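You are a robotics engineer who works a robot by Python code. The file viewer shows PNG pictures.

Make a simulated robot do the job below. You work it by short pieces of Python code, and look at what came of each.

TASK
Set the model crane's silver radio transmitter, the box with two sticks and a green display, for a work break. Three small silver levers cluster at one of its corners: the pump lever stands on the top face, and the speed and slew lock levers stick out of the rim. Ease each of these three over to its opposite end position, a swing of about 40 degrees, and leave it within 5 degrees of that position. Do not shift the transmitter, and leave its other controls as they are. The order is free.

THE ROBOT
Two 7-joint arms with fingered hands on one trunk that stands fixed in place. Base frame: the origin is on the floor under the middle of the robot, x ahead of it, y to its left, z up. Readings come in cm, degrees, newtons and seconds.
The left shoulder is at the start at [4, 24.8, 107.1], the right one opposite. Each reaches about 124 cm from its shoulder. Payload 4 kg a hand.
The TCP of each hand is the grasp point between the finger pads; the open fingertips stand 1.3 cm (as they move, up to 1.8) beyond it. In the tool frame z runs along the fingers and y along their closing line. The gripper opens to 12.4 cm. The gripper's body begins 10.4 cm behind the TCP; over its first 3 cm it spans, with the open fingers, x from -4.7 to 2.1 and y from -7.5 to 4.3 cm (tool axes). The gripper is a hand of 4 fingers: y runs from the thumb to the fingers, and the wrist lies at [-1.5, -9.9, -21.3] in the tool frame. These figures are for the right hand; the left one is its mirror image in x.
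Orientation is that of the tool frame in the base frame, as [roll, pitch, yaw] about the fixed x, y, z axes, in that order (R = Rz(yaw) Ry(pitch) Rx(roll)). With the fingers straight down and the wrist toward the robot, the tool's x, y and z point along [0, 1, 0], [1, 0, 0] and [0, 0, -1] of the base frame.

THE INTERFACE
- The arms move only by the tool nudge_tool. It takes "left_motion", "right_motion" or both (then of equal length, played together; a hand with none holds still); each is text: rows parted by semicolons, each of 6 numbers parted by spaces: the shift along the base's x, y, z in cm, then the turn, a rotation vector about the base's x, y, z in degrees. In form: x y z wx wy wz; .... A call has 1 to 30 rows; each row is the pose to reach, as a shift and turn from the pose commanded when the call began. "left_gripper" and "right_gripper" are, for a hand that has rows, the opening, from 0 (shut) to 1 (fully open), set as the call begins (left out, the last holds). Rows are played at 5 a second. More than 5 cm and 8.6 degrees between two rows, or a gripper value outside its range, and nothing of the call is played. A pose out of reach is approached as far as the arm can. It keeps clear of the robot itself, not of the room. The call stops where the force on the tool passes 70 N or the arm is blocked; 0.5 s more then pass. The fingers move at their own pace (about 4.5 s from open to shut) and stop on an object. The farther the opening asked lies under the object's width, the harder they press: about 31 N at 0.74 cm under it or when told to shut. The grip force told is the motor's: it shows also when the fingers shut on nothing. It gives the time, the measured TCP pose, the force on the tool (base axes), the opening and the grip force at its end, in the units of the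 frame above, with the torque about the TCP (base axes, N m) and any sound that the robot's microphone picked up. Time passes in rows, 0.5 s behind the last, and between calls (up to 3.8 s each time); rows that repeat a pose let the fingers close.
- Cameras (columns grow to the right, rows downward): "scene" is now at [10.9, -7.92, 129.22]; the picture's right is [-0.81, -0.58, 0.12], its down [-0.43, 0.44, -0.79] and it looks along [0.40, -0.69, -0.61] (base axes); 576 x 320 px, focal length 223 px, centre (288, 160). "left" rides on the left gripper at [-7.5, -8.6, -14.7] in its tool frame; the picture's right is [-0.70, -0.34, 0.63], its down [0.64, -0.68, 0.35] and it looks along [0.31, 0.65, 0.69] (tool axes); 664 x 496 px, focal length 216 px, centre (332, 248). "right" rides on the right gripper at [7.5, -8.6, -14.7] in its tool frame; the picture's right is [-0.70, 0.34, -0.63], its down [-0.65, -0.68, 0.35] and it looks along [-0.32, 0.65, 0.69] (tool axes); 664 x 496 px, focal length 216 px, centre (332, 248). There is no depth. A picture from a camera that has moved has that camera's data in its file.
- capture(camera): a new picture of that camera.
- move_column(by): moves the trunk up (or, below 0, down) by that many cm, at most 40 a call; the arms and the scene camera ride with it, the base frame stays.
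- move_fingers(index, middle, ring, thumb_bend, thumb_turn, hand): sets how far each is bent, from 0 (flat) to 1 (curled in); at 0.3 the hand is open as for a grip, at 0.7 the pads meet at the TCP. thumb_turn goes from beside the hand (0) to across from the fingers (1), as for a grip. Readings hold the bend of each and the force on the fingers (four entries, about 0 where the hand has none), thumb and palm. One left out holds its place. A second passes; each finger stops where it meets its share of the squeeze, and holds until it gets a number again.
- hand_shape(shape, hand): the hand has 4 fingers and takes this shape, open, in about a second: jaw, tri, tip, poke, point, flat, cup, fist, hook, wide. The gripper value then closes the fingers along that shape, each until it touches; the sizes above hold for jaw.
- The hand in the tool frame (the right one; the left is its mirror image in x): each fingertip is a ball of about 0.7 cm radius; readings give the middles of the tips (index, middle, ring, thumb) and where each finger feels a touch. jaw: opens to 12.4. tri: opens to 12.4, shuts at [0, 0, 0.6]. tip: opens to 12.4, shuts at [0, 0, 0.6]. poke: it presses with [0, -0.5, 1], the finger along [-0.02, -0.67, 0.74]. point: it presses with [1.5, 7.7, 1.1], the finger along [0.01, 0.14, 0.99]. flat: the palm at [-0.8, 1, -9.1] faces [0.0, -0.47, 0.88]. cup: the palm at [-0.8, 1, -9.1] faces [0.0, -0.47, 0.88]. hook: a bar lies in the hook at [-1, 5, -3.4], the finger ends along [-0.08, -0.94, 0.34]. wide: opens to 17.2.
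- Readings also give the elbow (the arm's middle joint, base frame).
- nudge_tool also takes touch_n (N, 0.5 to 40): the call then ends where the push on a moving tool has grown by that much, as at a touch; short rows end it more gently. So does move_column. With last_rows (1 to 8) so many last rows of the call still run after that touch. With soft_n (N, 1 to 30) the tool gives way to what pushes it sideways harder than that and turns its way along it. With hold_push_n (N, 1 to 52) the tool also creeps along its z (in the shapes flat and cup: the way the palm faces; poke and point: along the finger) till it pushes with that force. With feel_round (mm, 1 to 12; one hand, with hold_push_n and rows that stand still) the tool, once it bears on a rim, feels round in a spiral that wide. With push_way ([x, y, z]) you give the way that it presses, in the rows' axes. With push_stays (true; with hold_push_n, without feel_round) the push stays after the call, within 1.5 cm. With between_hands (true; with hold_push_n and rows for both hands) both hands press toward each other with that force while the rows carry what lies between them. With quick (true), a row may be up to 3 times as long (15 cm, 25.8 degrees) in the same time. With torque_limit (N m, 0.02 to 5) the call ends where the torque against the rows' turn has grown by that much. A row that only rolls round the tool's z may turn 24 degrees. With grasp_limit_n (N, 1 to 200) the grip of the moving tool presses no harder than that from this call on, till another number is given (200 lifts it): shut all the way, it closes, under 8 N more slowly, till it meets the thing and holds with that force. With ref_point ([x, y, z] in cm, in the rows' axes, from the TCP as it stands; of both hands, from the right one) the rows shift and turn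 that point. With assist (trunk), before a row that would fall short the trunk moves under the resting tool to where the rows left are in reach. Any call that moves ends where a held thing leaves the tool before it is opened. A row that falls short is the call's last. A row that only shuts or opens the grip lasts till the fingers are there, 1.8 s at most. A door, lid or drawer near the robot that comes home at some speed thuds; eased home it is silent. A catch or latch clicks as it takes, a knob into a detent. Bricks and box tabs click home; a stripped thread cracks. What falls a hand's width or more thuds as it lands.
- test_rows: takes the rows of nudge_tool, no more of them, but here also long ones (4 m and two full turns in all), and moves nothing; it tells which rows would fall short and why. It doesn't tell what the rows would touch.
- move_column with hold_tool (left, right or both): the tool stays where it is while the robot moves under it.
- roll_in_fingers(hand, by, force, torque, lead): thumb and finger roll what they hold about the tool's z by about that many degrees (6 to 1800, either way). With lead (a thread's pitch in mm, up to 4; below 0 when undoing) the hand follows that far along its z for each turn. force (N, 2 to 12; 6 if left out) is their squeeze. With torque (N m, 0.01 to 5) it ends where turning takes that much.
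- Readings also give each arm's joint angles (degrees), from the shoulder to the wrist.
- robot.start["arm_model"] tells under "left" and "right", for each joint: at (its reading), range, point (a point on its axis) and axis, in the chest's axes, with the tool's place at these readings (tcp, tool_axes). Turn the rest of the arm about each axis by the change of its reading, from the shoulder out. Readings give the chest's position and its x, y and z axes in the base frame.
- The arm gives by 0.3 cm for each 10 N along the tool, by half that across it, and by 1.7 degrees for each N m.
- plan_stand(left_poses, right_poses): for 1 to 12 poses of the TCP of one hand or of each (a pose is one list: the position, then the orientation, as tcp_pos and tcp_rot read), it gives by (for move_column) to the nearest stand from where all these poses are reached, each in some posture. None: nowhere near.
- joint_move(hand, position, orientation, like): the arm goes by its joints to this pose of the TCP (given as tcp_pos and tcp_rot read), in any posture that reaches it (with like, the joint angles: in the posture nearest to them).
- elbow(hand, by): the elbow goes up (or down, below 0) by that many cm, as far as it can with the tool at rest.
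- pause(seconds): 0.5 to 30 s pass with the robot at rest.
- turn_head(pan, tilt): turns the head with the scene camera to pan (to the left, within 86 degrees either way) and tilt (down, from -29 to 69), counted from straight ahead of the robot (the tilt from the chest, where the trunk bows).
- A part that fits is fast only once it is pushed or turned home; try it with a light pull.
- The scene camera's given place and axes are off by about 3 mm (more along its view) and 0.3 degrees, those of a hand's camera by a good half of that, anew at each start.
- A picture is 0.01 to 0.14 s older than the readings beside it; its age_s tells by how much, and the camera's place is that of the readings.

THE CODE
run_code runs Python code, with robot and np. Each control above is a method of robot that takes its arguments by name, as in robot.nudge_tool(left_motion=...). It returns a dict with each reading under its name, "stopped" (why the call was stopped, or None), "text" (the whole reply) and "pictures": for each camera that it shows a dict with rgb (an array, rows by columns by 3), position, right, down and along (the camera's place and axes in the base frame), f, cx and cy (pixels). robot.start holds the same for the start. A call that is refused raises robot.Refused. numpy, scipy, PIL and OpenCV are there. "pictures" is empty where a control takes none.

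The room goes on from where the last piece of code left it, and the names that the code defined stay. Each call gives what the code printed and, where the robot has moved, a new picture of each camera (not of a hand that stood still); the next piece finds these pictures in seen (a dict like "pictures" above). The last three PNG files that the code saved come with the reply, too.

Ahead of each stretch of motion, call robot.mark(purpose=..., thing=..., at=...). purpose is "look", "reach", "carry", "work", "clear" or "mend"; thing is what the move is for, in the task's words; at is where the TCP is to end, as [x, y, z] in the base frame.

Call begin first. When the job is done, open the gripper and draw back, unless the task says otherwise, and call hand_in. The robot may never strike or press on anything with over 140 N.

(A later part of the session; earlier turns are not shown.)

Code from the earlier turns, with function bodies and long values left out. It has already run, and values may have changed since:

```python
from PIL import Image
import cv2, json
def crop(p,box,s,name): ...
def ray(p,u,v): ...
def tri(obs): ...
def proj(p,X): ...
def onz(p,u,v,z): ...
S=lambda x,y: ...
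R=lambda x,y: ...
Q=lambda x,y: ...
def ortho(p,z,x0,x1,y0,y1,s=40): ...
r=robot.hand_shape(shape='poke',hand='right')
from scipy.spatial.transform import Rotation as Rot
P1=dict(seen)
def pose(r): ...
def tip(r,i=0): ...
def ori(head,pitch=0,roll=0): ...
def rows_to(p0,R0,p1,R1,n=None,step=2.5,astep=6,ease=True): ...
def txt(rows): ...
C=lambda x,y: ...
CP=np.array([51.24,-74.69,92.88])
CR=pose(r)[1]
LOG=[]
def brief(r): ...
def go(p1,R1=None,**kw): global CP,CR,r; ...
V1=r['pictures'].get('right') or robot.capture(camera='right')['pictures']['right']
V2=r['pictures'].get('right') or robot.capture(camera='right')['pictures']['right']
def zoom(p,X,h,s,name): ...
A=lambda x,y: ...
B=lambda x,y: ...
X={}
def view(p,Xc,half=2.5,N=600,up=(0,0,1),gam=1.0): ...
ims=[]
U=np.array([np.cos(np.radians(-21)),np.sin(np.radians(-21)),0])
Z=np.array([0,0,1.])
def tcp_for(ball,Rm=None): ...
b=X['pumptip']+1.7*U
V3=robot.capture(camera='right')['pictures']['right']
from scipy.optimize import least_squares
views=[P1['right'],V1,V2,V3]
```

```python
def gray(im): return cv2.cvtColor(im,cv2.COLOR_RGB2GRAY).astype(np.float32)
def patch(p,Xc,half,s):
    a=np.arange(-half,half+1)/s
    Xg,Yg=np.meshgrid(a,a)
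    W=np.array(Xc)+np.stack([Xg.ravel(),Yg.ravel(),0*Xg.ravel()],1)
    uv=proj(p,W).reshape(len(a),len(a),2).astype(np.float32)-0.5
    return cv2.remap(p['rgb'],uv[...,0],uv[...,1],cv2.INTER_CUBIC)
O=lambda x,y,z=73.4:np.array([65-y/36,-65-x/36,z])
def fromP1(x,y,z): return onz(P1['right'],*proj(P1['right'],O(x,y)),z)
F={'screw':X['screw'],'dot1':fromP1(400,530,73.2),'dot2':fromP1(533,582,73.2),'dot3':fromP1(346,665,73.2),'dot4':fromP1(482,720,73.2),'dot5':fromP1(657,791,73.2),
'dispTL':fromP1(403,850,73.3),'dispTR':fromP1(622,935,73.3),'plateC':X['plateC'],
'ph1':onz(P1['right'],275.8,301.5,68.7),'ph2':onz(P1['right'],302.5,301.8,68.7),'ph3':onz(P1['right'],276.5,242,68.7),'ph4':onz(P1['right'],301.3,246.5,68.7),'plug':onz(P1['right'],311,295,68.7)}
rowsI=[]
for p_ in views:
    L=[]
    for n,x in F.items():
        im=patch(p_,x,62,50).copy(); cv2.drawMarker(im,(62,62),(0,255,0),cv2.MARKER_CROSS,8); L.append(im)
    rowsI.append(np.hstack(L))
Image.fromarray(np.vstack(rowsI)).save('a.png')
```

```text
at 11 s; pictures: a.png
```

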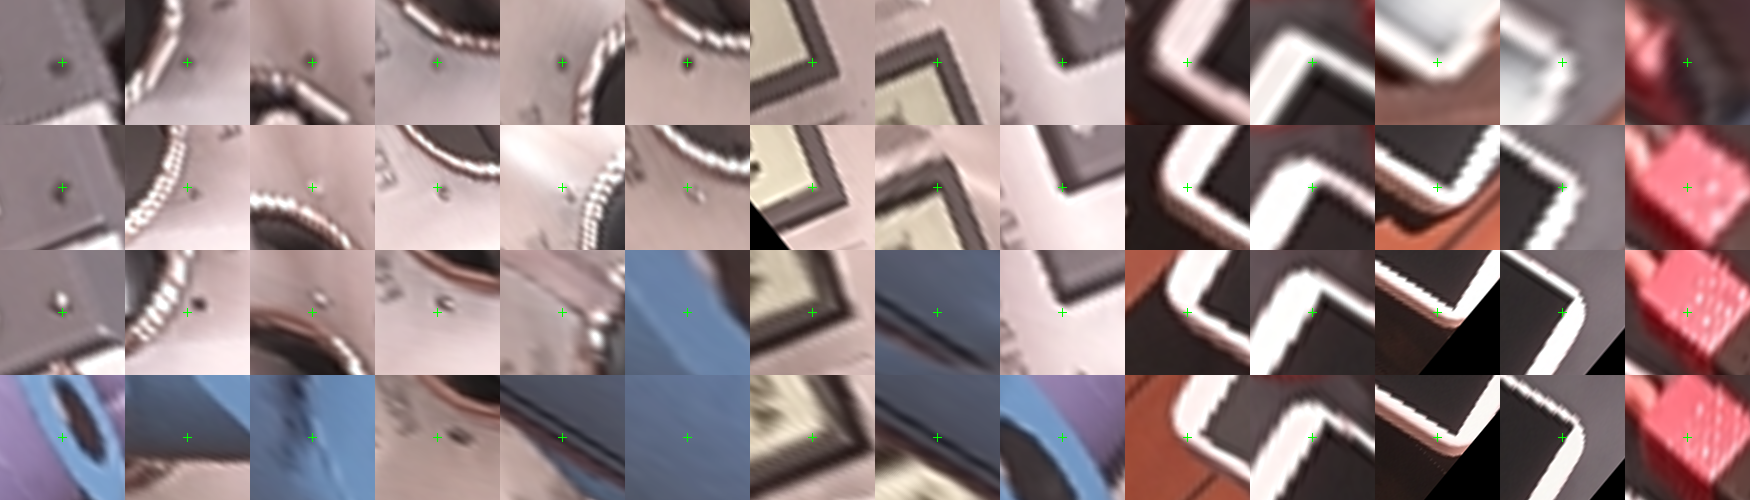

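```python
names=list(F)
pk={'screw':[(61,63),(60,192),(62,305),None],
'dot1':[(188,64),(194,192),(198,303),None],
'dot2':[(312,63),(318,186),(320,298),None],
'dot3':[(437,64),(443,193),(445,303),(459,436)],
'dot4':[(562,63),(570,197),None,None],
'dot5':[(688,63),(697,195),None,None],
'dispTL':[(839,75),(849,204),(854,316),(871,450)],
'dispTR':[(944,30),(949,156),None,None],
'plateC':[(1062,72),(1067,196),(1067,306),None],
'ph1':[(1188,58),(1194,189),(1198,302),(1203,431)],
'ph2':[(1312,60),(1318,180),(1319,290),(1321,420)],
'ph3':[None,(1451,190),(1455,311),(1459,438)],
'ph4':[None,(1569,188),(1574,301),(1575,429)]}
obs=[]
for n,L in pk.items():
    j=names.index(n)
    for i,q in enumerate(L):
        if q: obs.append((n,i,proj(views[i],F[n]+np.array([(q[0]-125*j-62)/50,(q[1]-125*i-62)/50,0]))))
D=lambda x,y:np.array([263+x/12,278+y/12])
def unview(p,Xc,half,N,x,y):
    Xc=np.array(Xc,float);d=Xc-p['position'];d/=np.linalg.norm(d)
    rt=np.cross(d,[0,0,1]);rt/=np.linalg.norm(rt);dn=np.cross(d,rt)
    return proj(p,Xc+rt*(x/(N-1)*2-1)*half+dn*(y/(N-1)*2-1)*half)
c2=X['l2base']+[0.3,0,0.1];c3=X['l3base']+[0.8,-0.3,0.3]
obs+=[('l2tip',0,unview(views[0],c2,1.3,700,100,65)),('l2tip',1,np.array(A(356,452)[1:])),('l2tip',2,unview(V2,c2,1.3,700,113,405)),('l2tip',3,unview(V3,c2,1.3,700,110,390)),
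('l2nut',0,unview(views[0],c2,1.3,700,365,410)),('l2nut',1,unview(V1,c2,1.3,700,405,410)),('l2nut',2,unview(V2,c2,1.3,700,388,300)),('l2nut',3,unview(V3,c2,1.3,700,385,338)),
('l3tip',1,unview(V1,c3,2,600,100,200)),('l3tip',2,unview(V2,c3,2,600,88,292)),('l3tip',3,unview(V3,c3,2,600,85,295)),
('l3root',1,unview(V1,c3,2,600,385,370)),('l3root',2,unview(V2,c3,2,600,385,307)),('l3root',3,unview(V3,c3,2,600,382,336)),
('ptip',0,np.array(Q(565,420)[1:])),('ptip',1,np.array(A(668,510)[1:])),('ptip',2,np.array(B(738,408)[1:])),
('pnut',0,np.array(Q(378,522)[1:])),('pnut',1,np.array(A(558,703)[1:])),('pnut',2,np.array(B(692,615)[1:])),('pnut',3,D(690,638))]
PN=sorted({o[0] for o in obs})
def corr(p,m,e=None):
    Rc=np.stack([p['right'],p['down'],p['along']],1)
    q=dict(p);q['position']=p['position']+Rc@m[:3]
    R2=Rc@Rot.from_rotvec(m[3:6],degrees=True).as_matrix()
    if e is not None:
        q['position']=q['position']+e[:3];R2=Rot.from_rotvec(e[3:],degrees=True).as_matrix()@R2
    q['right'],q['down'],q['along']=R2.T;return q
X0=np.array([tri([(views[i],*uv) for n,i,uv in obs if n==k])[0] for k in PN])
def res(x):
    m=x[:6];E=x[6:30].reshape(4,6);PX=x[30:].reshape(-1,3)
    vs=[corr(v,m,e) for v,e in zip(views,E)]
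    o=[(proj(vs[i],PX[PN.index(n)])-uv)/0.35 for n,i,uv in obs]
    return np.r_[np.concatenate(o),m/np.array([.15,.15,.25,.18,.18,.18]),(E/np.array([.03]*3+[.05]*3)).ravel()]
s=least_squares(res,np.r_[np.zeros(30),X0.ravel()],loss='soft_l1')
M=s.x[:6];print(M,s.x[6:30].reshape(4,6),'rms px',0.35*np.sqrt(np.mean(res(s.x)[:2*len(obs)]**2)))
Y=dict(zip(PN,s.x[30:].reshape(-1,3)))
for k in Y:print(k,Y[k])
def he(d): return round(np.linalg.norm(d),2),round(np.degrees(np.arctan2(d[1],d[0])),1),round(np.degrees(np.arcsin(d[2]/np.linalg.norm(d))),1)
print(he(Y['ptip']-Y['pnut']),he(Y['l2tip']-Y['l2nut']),he(Y['l3tip']-Y['l3root']),he(Y['dispTR']-Y['dispTL']),he(Y['dot1']-Y['dot3']))
print('ball proj',(proj(corr(V3,M),tip(r))-[263,278])*12)
```

```text
[ 0.13  0.06 -0.02 -0.01  0.02  0.03] [[-0.01  0.01 -0.    0.01  0.01 -0.  ]
 [ 0.01 -0.03  0.01 -0.04 -0.01  0.03]
 [ 0.02  0.02 -0.04  0.02 -0.05 -0.07]
 [-0.03 -0.    0.01 -0.    0.03  0.01]] rms px 0.2260452675544768
dispTL [ 41.9  -76.12  73.12]
dispTR [ 39.13 -83.1   73.32]
dot1 [ 50.35 -76.29  73.09]
dot2 [ 48.88 -80.08  73.15]
dot3 [ 46.53 -74.75  73.1 ]
dot4 [ 44.98 -78.58  72.97]
dot5 [ 43.02 -83.55  72.99]
l2nut [ 55.22 -76.45  72.8 ]
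l2tip [ 56.71 -76.37  73.5 ]
l3root [ 55.66 -79.44  72.42]
l3tip [ 57.66 -80.02  73.3 ]
ph1 [ 59.05 -79.46  68.58]
ph2 [ 62.28 -84.49  68.79]
ph3 [ 69.81 -72.6   68.56]
ph4 [ 73.09 -77.86  68.67]
plateC [ 51.79 -79.43  72.94]
pnut [ 53.87 -77.66  73.18]
ptip [ 55.04 -78.17  75.11]
screw [ 53.64 -80.99  73.38]
(np.float64(2.32), np.float64(-23.7), np.float64(56.7)) (np.float64(1.65), np.float64(3.4), np.float64(25.1)) (np.float64(2.26), np.float64(-16.0), np.float64(23.0)) (np.float64(7.51), np.float64(-111.7), np.float64(1.5)) (np.float64(4.12), np.float64(-21.9), np.float64(-0.2))
ball proj [613.51 233.55]
at 11 s; pictures: none, as the robot has not moved
```

```python
U=np.array([np.cos(np.radians(-22)),np.sin(np.radians(-22)),0]); Lf=np.array([-U[1],U[0],0])
OFF=pose(r)[0]-CP; print(OFF)
def path(balls,steps,**kw):
    """ball-centre waypoints, with a step length (cm per row) for each leg"""
    global r,CP,CR
    rows=[];cur=CP.copy()
    for b,st in zip(balls,steps):
        t=tcp_for(b)-OFF;n=max(1,int(np.ceil(np.linalg.norm(t-cur)/st)))
        rows+=[np.r_[cur+(t-cur)*k/n-CP,0,0,0] for k in range(1,n+1)];cur=t
    r=robot.nudge_tool(right_motion=txt(rows),**kw)
    if r['stopped']: CP=pose(r)[0]-OFF
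    else: CP=cur
    LOG.append(r);print(len(rows),'rows');brief(r);print(r['right_fingertips'][0]);return r
def snap(): return corr(robot.capture(camera='right')['pictures']['right'],M)
def pb(u,z=75.0,l=0): 
    b=Y['pnut']+u*U+l*Lf;b[2]=z;return b
robot.mark(purpose="work",thing="pump lever",at=tcp_for(pb(0.55)).tolist())
path([pb(2.35),pb(1.4)],[0.2,0.06],touch_n=2.0)
print('U',(tip(r)-Y['pnut'])@U,'L',(tip(r)-Y['pnut'])@Lf)
V4=snap()
Image.fromarray(view(V4,[55.3,-78,74],4,1100)).save('b.png')
print(r['text'])
```

```text
[-0.01  0.13  0.14]
20 rows
t 16.2 stop None tcp [55.18, -77.84, 75.47] [154.9, 0.4, -9.7] F [1.2, -1.1, -0.2] ff [0.4, 0.1, 0.0, 0.1, 0.1, 0.0] tip [ 55.1  -78.11  75.03]
    right_touch: [[-0.57, 0.08, 0.31], -, -, -]
[-0.03, 0.07, 0.52]
U 1.3084489981866194 L 0.03780793231084574
time: 16.2
left_tcp_pos: [76.79, -9.73, 89.55]
left_tcp_rot: [-179.9, 0.0, 90.1]
left_force: [-0.3, 0.3, -0.1]
left_wrist_torque: [0.0, 0.02, -0.04]
left_gripper_width: 12.36
left_grasp_force: 0.0
left_shape: jaw
left_bend: [0.3, 0.3, 0.3, 0.3, 0.98]
left_finger forces: [0.1, 0.1, 0.0, 0.0, 0.0, 0.0]
left_fingertips: [[-0.73, 6.95, 0.56], [0.9, 6.86, 0.45], [2.63, 6.98, 0.0], [-0.08, -6.94, 0.1]]
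left_joint angles: [65.3, 3.3, -43.2, 99.0, 17.0, -110.8, 47.2]
left_elbow: [49.15, 25.09, 80.78]
right_tcp_pos: [55.18, -77.84, 75.47]
right_tcp_rot: [154.9, 0.4, -9.7]
right_force: [1.2, -1.1, -0.2]
right_wrist_torque: [0.02, -0.02, 0.01]
right_gripper_width: 0.01
right_grasp_force: 0.0
right_shape: poke
right_bend: [0.71, 0.93, 0.95, 0.4, 1.0]
right_finger forces: [0.4, 0.1, 0.0, 0.1, 0.1, 0.0]
right_fingertips: [[-0.03, 0.07, 0.52], [-0.94, -0.78, -5.61], [-2.35, -1.03, -6.69], [0.7, 0.5, -4.66]]
right_touch: [[-0.57, 0.08, 0.31], -, -, -]
right_joint angles: [-31.4, 117.0, 3.8, 108.1, 54.3, -93.1, 142.0]
right_elbow: [22.02, -71.16, 123.16]
right joints allow a turn about the tool's z of: [40.0, -360.0]
trunk travel left (down, up): [-23.3, 24.4]
chest position: [0.5, -0.55, 107.45]
chest axes: [[0.9889, 0.0006, -0.1487], [0.0, 1.0, 0.0044], [0.1487, -0.0043, 0.9889]]
head pan, tilt: [-54.8, 32.4]
at 16 s; pictures: scene, right, b.png
```

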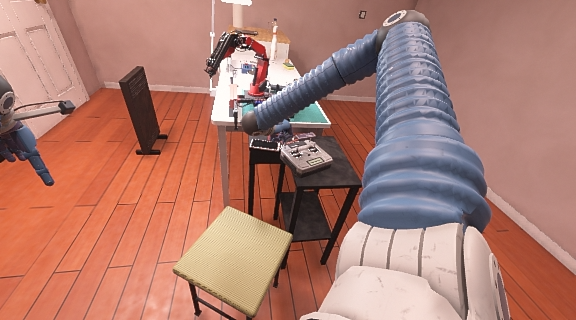

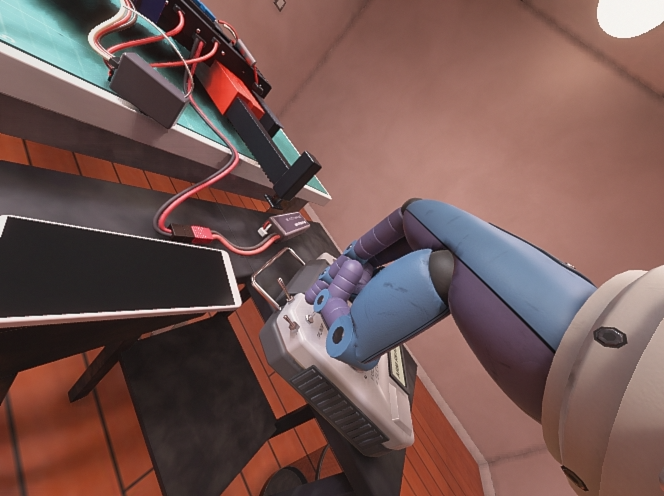

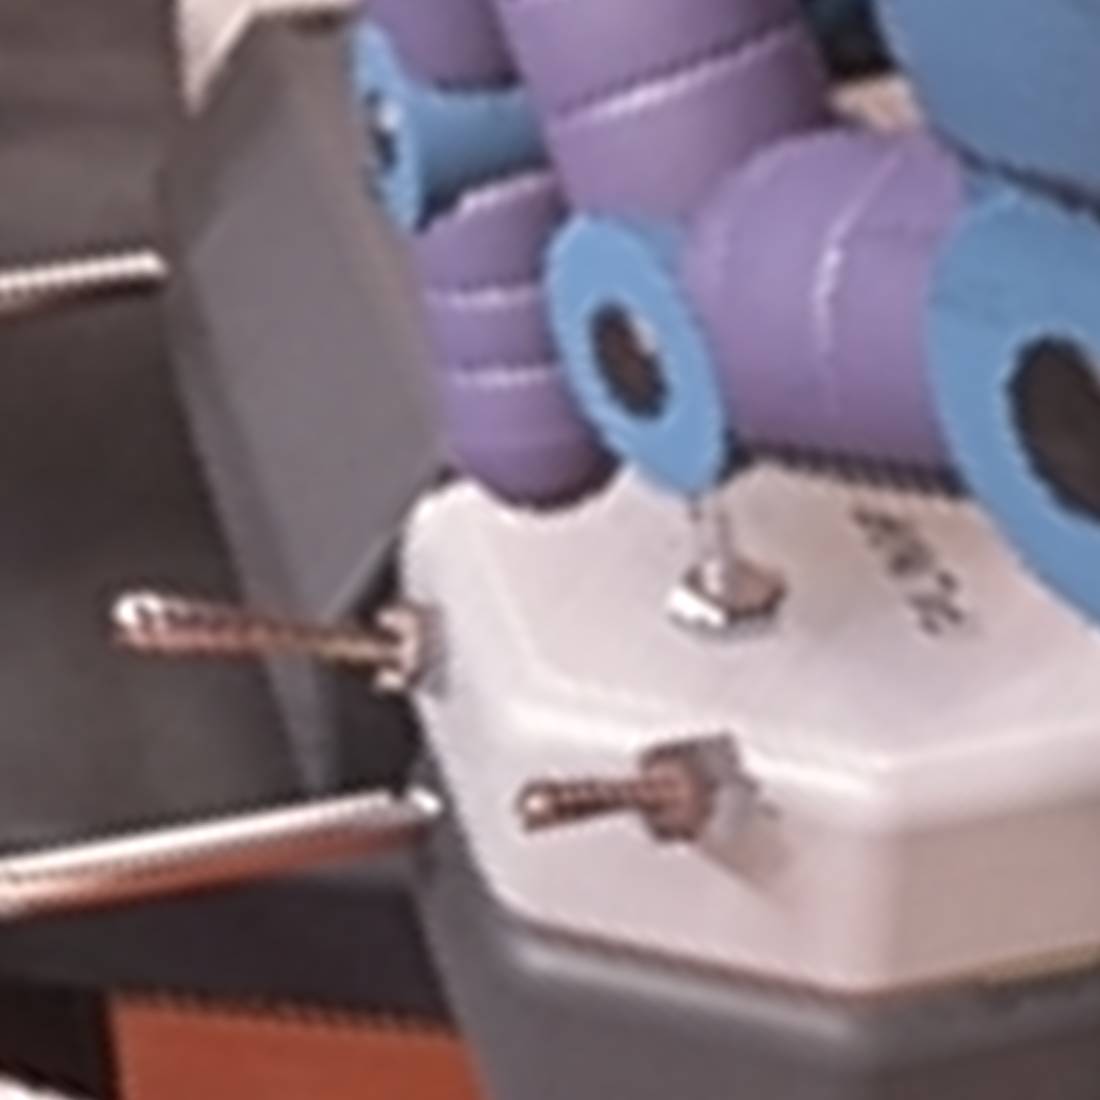

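```python
OFF=pose(r)[0]-CP; print(OFF)
path([pb(0.72),pb(0.22)],[0.06,0.026],touch_n=1.2)
print('U',(tip(r)-Y['pnut'])@U,'L',(tip(r)-Y['pnut'])@Lf)
V5=snap()
Image.fromarray(view(V5,[55.3,-78,74],4,1100)).save('b.png')
```

```text
[-0.08  0.2   0.17]
30 rows
t 23.1 stop stopped in row 30 (right hand): the force on the tool changed by as much as was asked; the commanded pose now lies on the row's line, as far along as the tool got tcp [54.02, -77.54, 75.52] [154.9, 0.4, -9.7] F [1.4, -0.2, -0.3] ff [1.5, 0.1, 0.0, 0.1, 0.0, 0.1] tip [ 53.93 -77.68  75.13]
    right_touch: [[-0.56, -0.26, 0.44], -, -, -]
    heard: click
[-0.06, -0.03, 0.42]
U 0.06322333464276024 L 0.005024690325565432
at 23 s; pictures: scene, right, b.png
```

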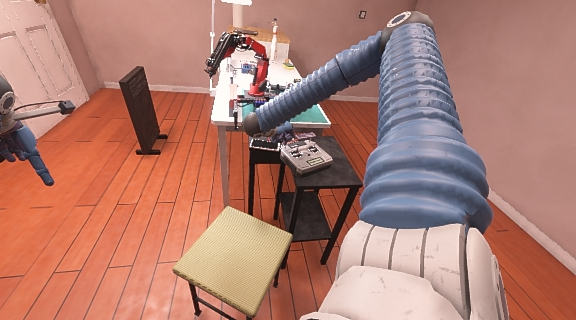

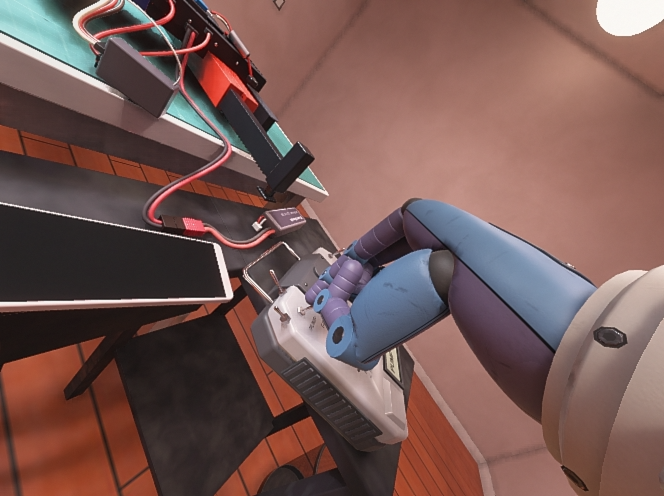

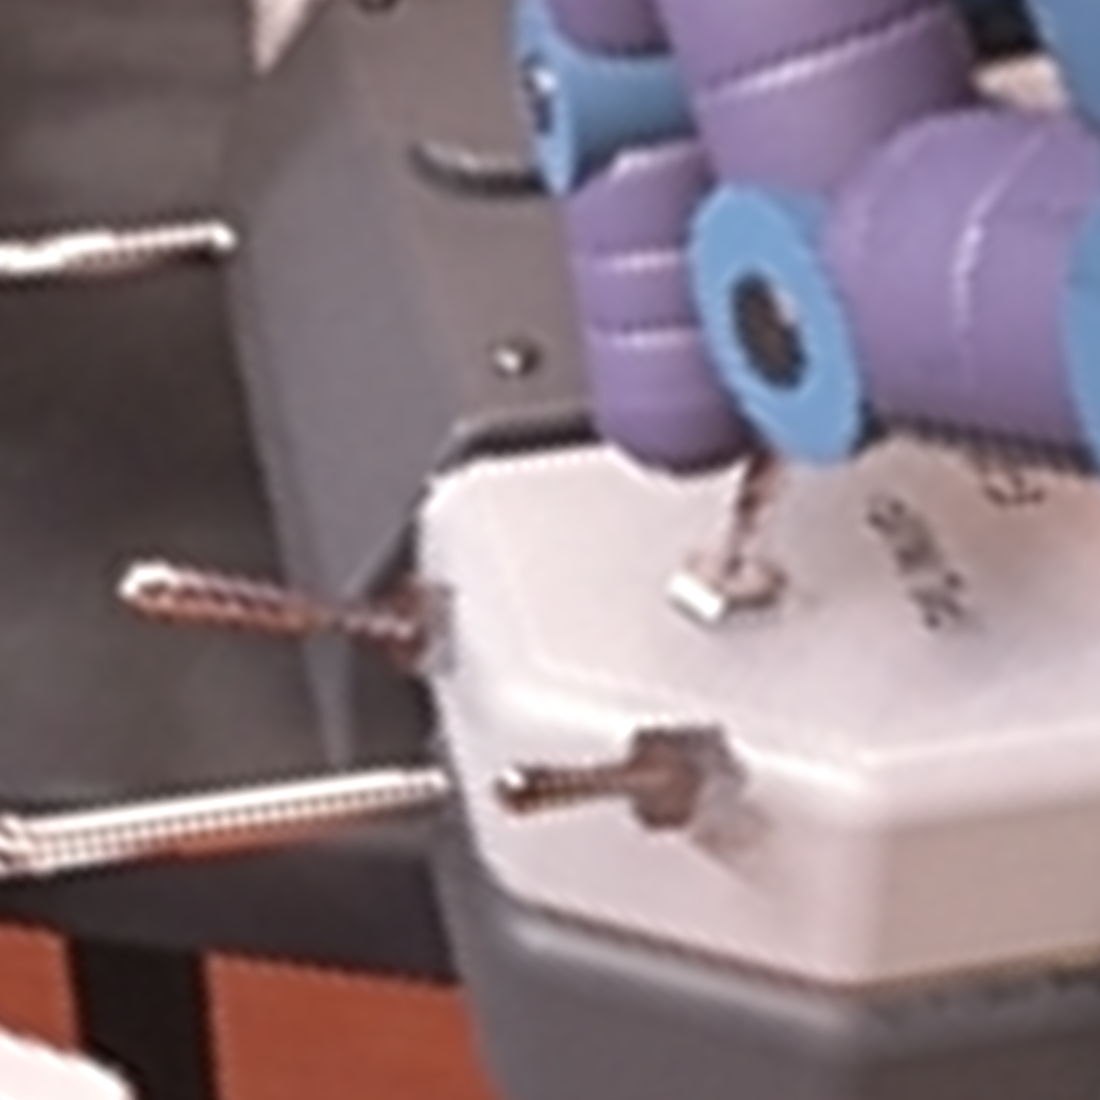

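```python
def marked(p,Xc,half,N,pts,gam=1):
    im=view(p,Xc,half,N,gam=gam).copy()
    Xc=np.array(Xc,float);d=Xc-p['position'];L=np.linalg.norm(d);d/=L
    rt=np.cross(d,[0,0,1]);rt/=np.linalg.norm(rt);dn=np.cross(d,rt)
    for x in pts:
        w=np.array(x)-p['position'];w=w*L/(w@d)
        cv2.drawMarker(im,(int((w@rt/half+1)/2*N),int((w@dn/half+1)/2*N)),(0,255,0),cv2.MARKER_CROSS,12)
    return im
KP=[Y[k] for k in ('l2nut','l2tip','l3root','l3tip','pnut','ptip','screw','plateC','ph1','ph2')]
Image.fromarray(np.hstack([marked(p_,[56,-78,73],5,800,KP) for p_ in (V4,V5)])).save('a.png')
def mosaic(vs,ks=('screw','dot3','dispTL','plateC','ph1','ph2','ph3','ph4')):
    out=[]
    for p_ in vs:
        L=[]
        for n in ks:
            im=patch(p_,Y[n],80,60).copy(); cv2.drawMarker(im,(80,80),(0,255,0),cv2.MARKER_CROSS,8); L.append(im)
        out.append(np.hstack(L))
    return np.vstack(out)
Image.fromarray(mosaic([corr(V2,M),corr(V3,M),V4,V5])).save('b.png')
```

```text
at 23 s; pictures: a.png, b.png
```

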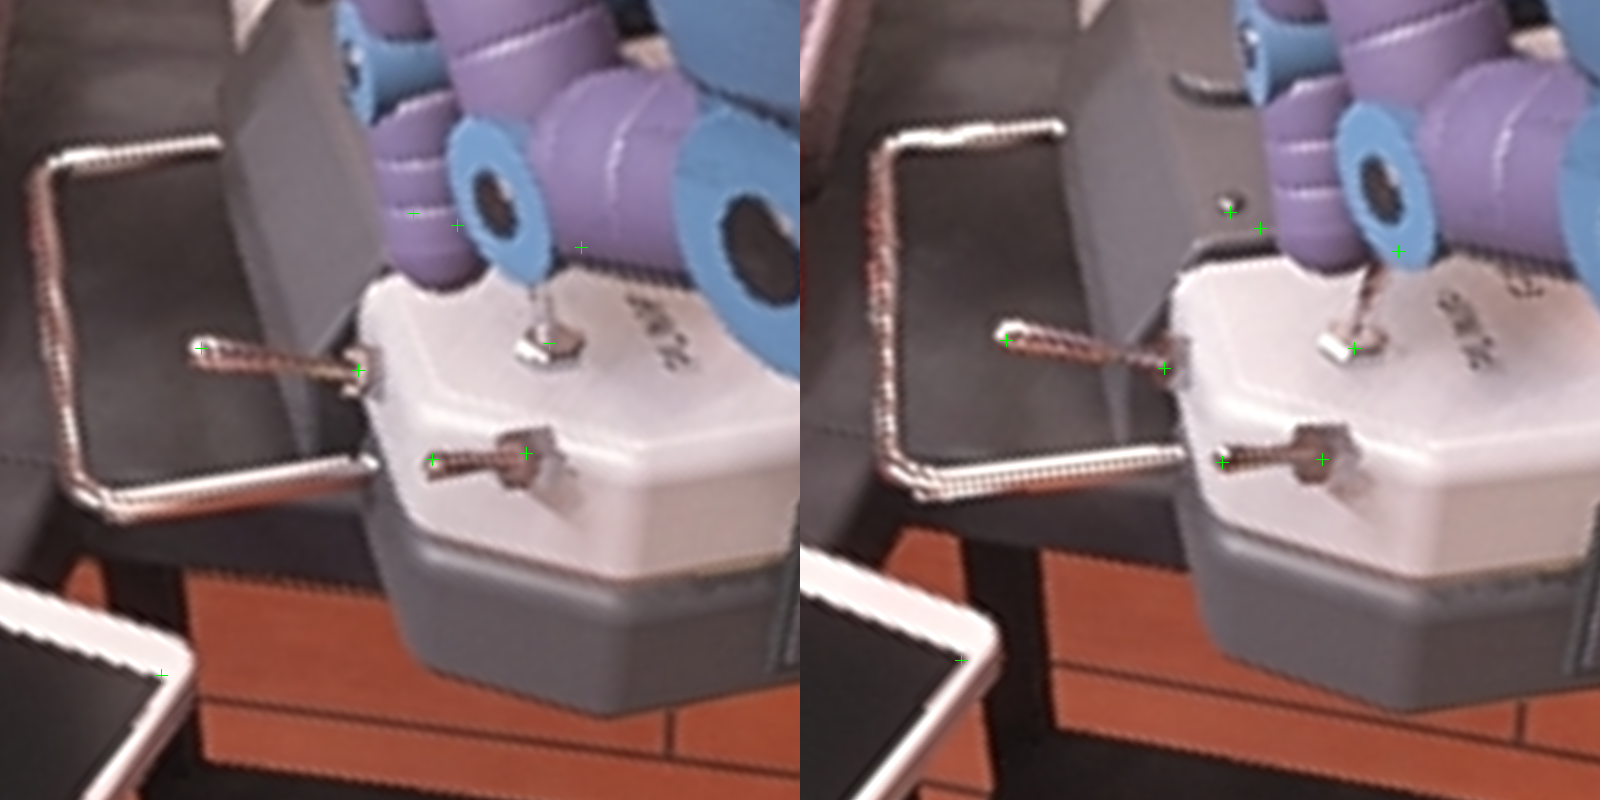

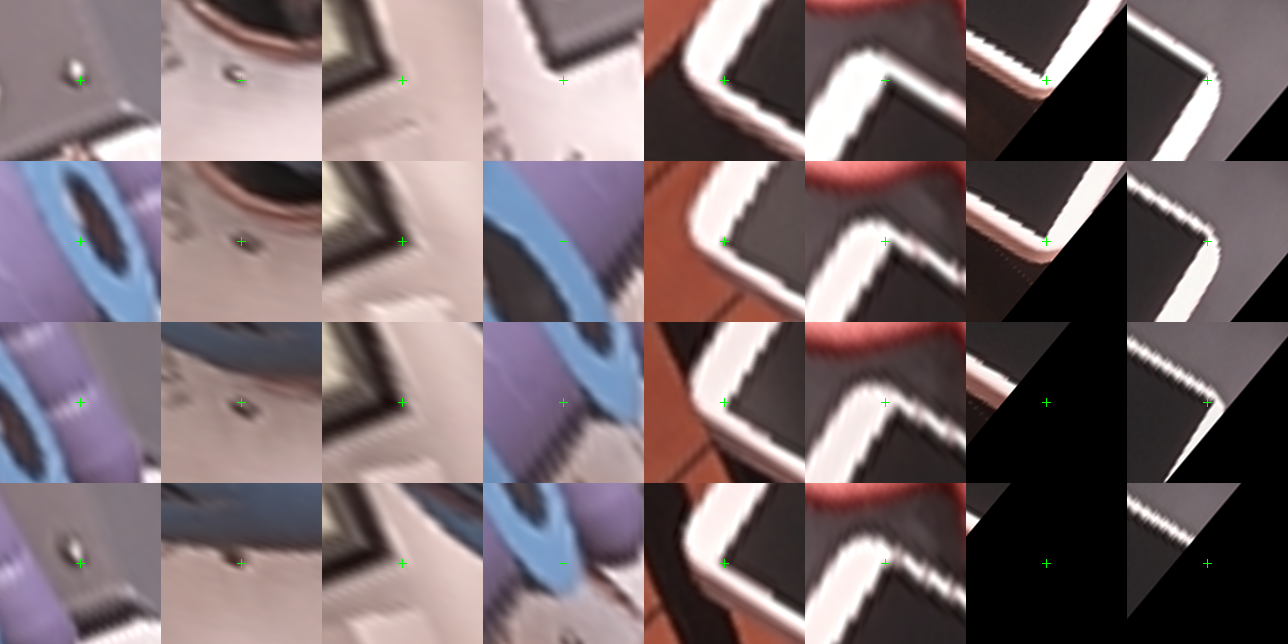

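```python
OFF=np.array([-0.04,0.18,0.14]); CP=pose(r)[0]-OFF
d3=Y['l3tip']-Y['l3root'];d3/=np.linalg.norm(d3);piv3=Y['l3root']-0.15*d3
h3=np.array([d3[0],d3[1],0]);h3/=np.linalg.norm(h3);s3=np.cross(Z,h3)
def b3(h,z,l=0): return piv3+h*h3+z*Z+l*s3
print(piv3,b3(1.75,2.0))
robot.mark(purpose="reach",thing="rim lever beside the handle (speed / slew lock)",at=tcp_for(b3(1.75,1.95)).tolist())
path([pb(0.5,75.1),pb(1.8,75.05,-0.3),b3(1.6,2.4),b3(1.75,1.95)],[0.25,0.5,0.5,0.25])
V6=snap()
robot.mark(purpose="work",thing="rim lever beside the handle (speed / slew lock)",at=tcp_for(b3(1.95,0.0)).tolist())
path([b3(1.85,0.95)],[0.07],touch_n=1.5)
V7=snap()
print((tip(r)-piv3)@np.stack([h3,s3,Z],1))
Image.fromarray(np.hstack([marked(p_,[56,-78,73.5],3.5,800,KP) for p_ in (V6,V7)])).save('a.png')
```

```text
[ 55.53 -79.41  72.36] [ 57.21 -79.89  74.36]
12 rows
t 25.7 stop None tcp [57.39, -79.7, 74.77] [154.9, 0.4, -9.7] F [0.0, 0.5, -0.2] ff [0.0, 0.0, 0.0, 0.0, 0.1, 0.0] tip [ 57.3  -79.84  74.38]
[-0.06, -0.03, 0.42]
15 rows
t 29.1 stop None tcp [57.49, -79.72, 73.59] [154.9, 0.4, -9.7] F [0.3, 0.8, 0.2] ff [0.4, 0.0, 0.1, 0.0, 0.0, 0.0] tip [ 57.35 -79.99  73.1 ]
    right_touch: [[0.29, 0.0, 1.33], -, -, -]
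[-0.09, 0.05, 0.57]
[ 1.91 -0.06  0.74]
at 29 s; pictures: scene, right, a.png
```

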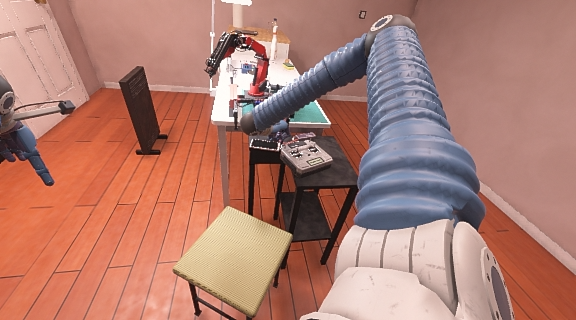

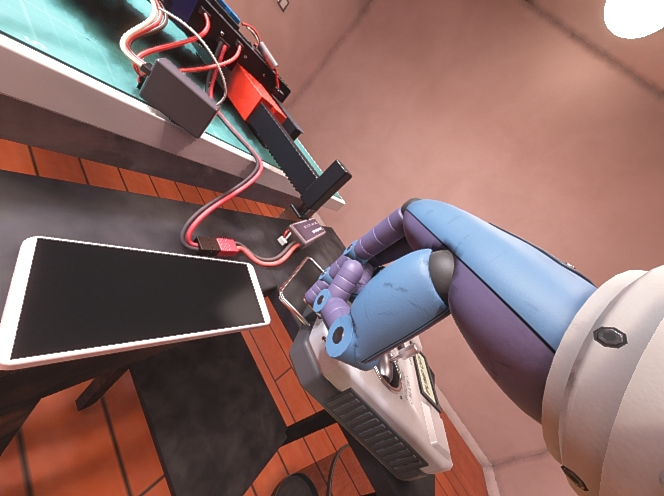

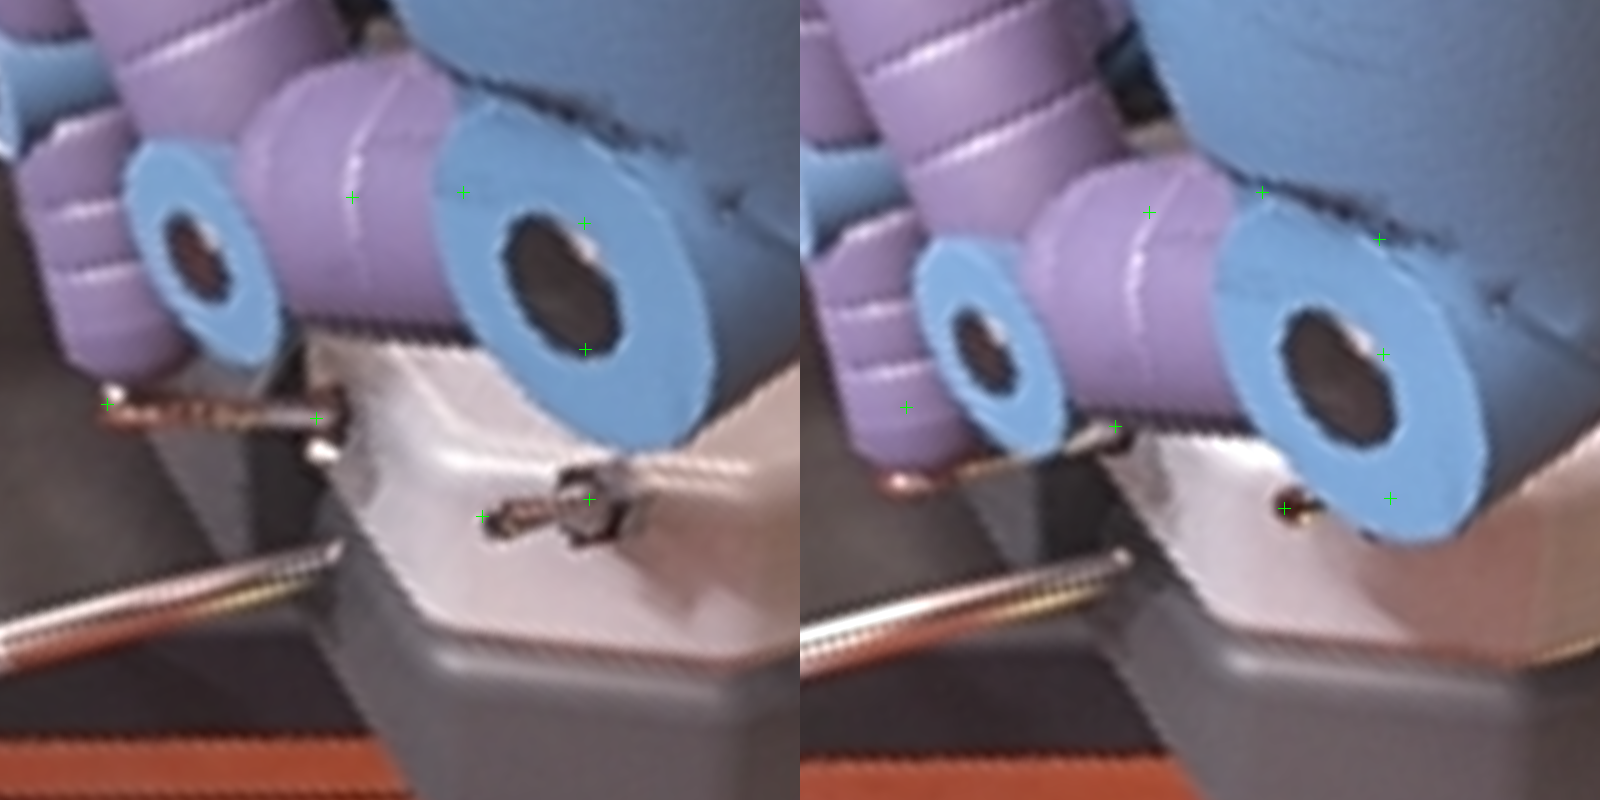

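```python
path([b3(1.85,0.45,-0.08),b3(1.88,-0.15,-0.1)],[0.065,0.028],touch_n=1.2)
V8=snap()
print((tip(r)-piv3)@np.stack([h3,s3,Z],1))
Image.fromarray(np.hstack([marked(p_,[56.5,-78.5,72.5],3.5,800,KP) for p_ in (V7,V8)])).save('a.png')
```

```text
30 rows
t 34.6 stop stopped in row 25 (right hand): the force on the tool changed by as much as was asked; the commanded pose now lies on the row's line, as far along as the tool got tcp [57.55, -79.75, 72.92] [154.9, 0.4, -9.7] F [1.4, 0.4, 0.5] ff [1.6, 0.0, 0.0, 0.1, 0.0, 0.1] tip [ 57.56 -79.95  72.41]
    right_touch: [[-0.07, -0.22, 1.15], -, -, -]
    heard: click
[0.05, -0.04, 0.54]
[2.1  0.04 0.06]
at 35 s; pictures: scene, right, a.png
```

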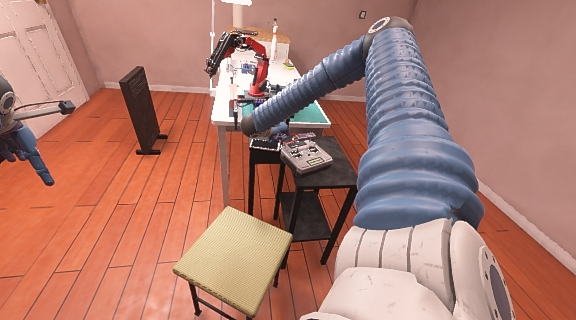

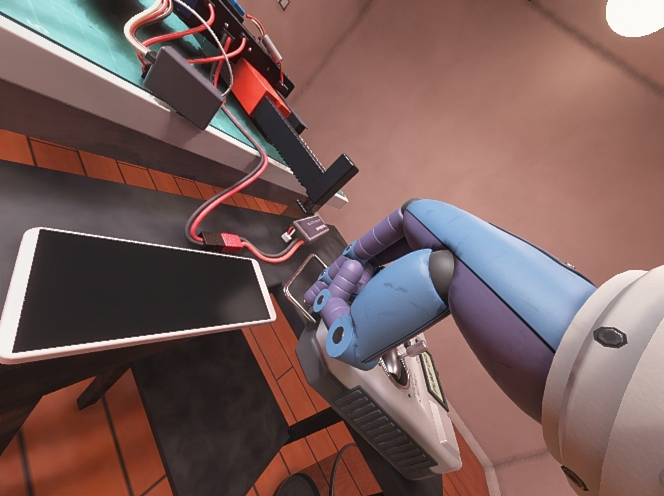

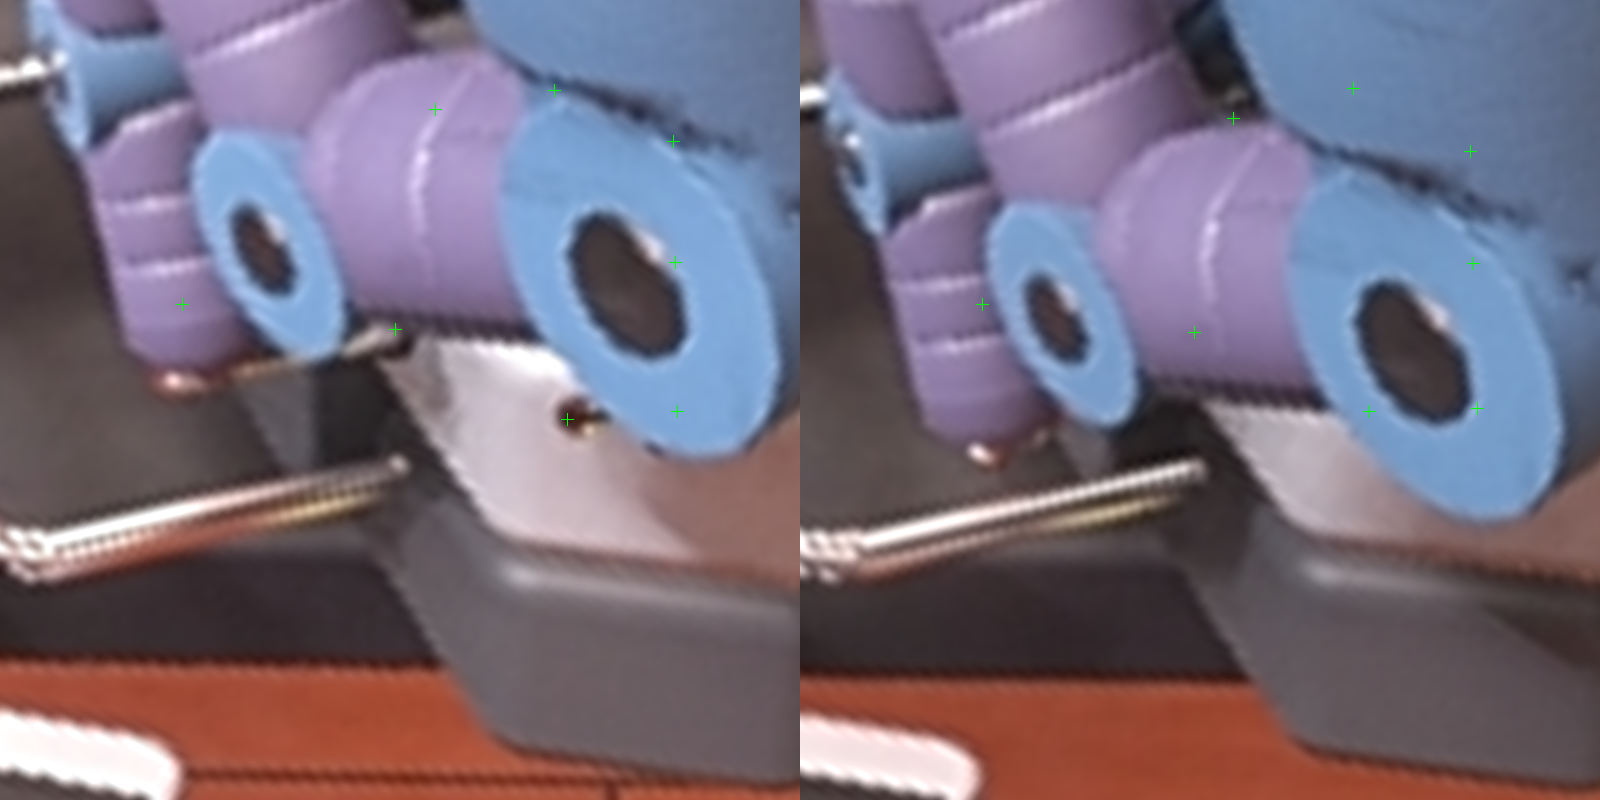

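```python
def on_plane(p,uv,P,n):
    o,d=ray(p,*uv);return o+d*((P-o)@n)/(d@n)
t8=on_plane(V8,unview(V8,[56.5,-78.5,72.5],3.5,800,187,455),piv3,s3);print(he(t8-piv3),he(Y['l3tip']-piv3))
def dirv(h,e): h,e=np.radians([h,e]);return np.array([np.cos(e)*np.cos(h),np.cos(e)*np.sin(h),np.sin(e)])
def hexpts(c,ax,R,H,ph):
    a=np.cross(Z,ax);a/=np.linalg.norm(a);b=np.cross(ax,a)
    ring=[R*(np.cos(t)*a+np.sin(t)*b) for t in np.radians(ph+np.arange(6)*60)]
    return [c+ax*H/2+q for q in ring],[c-ax*H/2+q for q in ring]
def tov(p,Xc,half,N,x):
    Xc=np.array(Xc,float);d=Xc-p['position'];L=np.linalg.norm(d);d/=L
    rt=np.cross(d,[0,0,1]);rt/=np.linalg.norm(rt);dn=np.cross(d,rt)
    w=np.array(x)-p['position'];w=w*L/(w@d)
    return (int((w@rt/half+1)/2*N),int((w@dn/half+1)/2*N))
vs=[corr(V1,M),corr(V2,M),corr(V3,M),V4,V6]
out=[]
cc=Y['l2nut']+[0.25,0,0.1]
for hyp in (None,(3,5),(26,27)):
    L=[]
    for p_ in vs:
        im=view(p_,cc,1.0,360).copy()
        if hyp:
            T,Bm=hexpts(Y['l2nut'],dirv(*hyp),0.38,0.45,0)
            for ring,col in((T,(0,255,0)),(Bm,(0,120,255))):
                cv2.polylines(im,[np.array([tov(p_,cc,1,360,x) for x in ring])],True,col,1)
        L.append(im)
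    out.append(np.hstack(L))
Image.fromarray(np.vstack(out)).save('a.png')
```

```text
(np.float64(2.35), np.float64(-16.0), np.float64(-15.8)) (np.float64(2.41), np.float64(-16.0), np.float64(23.0))
at 35 s; pictures: a.png
```

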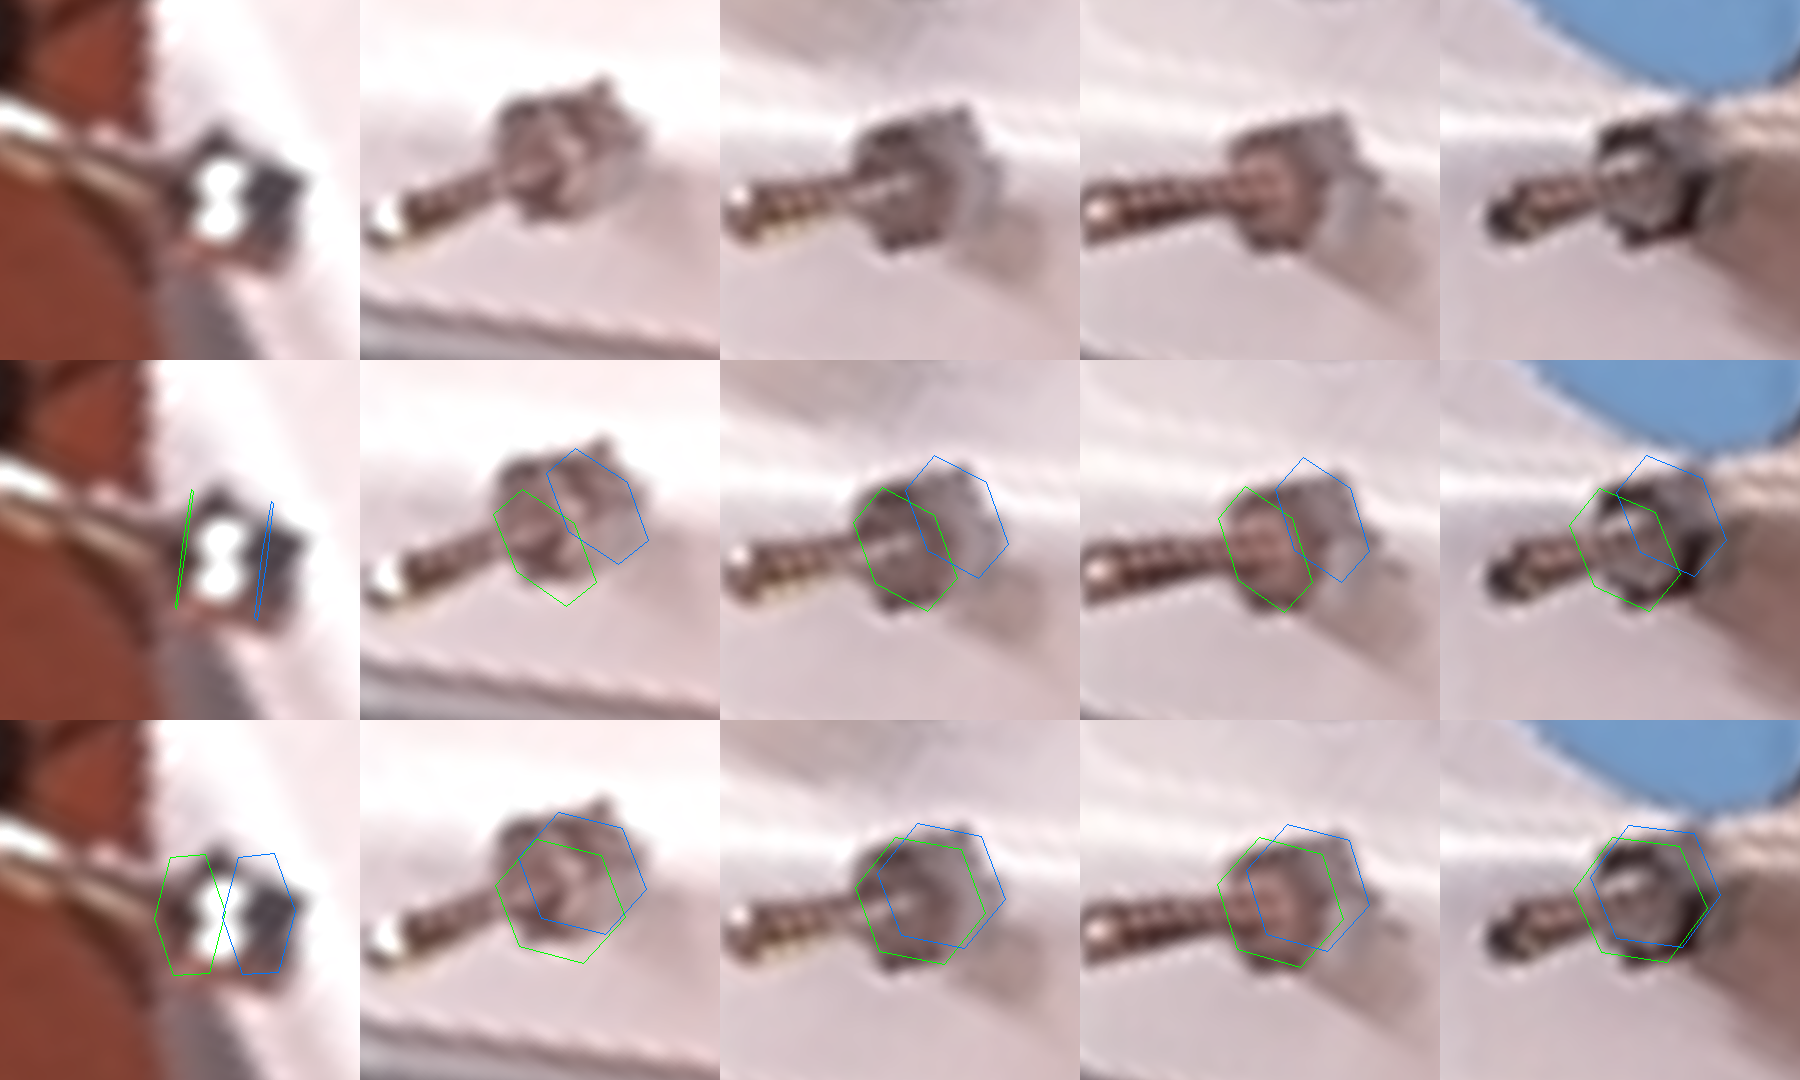

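```python
def sheet(c,hyps,vs,name,H=0.3,gam=1):
    out=[]
    for hyp in hyps:
        L=[]
        for p_ in vs:
            im=view(p_,c,1.0,300,gam=gam).copy()
            if hyp:
                T,Bm=hexpts(c,dirv(*hyp[:2]),0.39,H,hyp[2])
                for ring,col in((T,(0,255,0)),(Bm,(0,120,255))):
                    cv2.polylines(im,[np.array([tov(p_,c,1,300,x) for x in ring])],True,col,1)
            L.append(im)
        out.append(np.hstack(L))
    Image.fromarray(np.vstack(out)).save(name)
E=s.x[6:30].reshape(4,6)
W=[corr(v,M,e) for v,e in zip(views,E)]
sheet(Y['pnut'],[None,(-22,77,0),(-22,57,0)],W+[V4,V5],'a.png',0.2,gam=1.6)
sheet(piv3,[None,(-16,3,0),(-16,23,0)],W[1:]+[V4,V5,V6],'b.png',0.35)
sheet(Y['l2nut'],[None,(3,25,30),(-15,10,30),(3,5,30)],W+[V4,V6],'c.png',0.45)
```

```text
at 35 s; pictures: a.png, b.png, c.png
```

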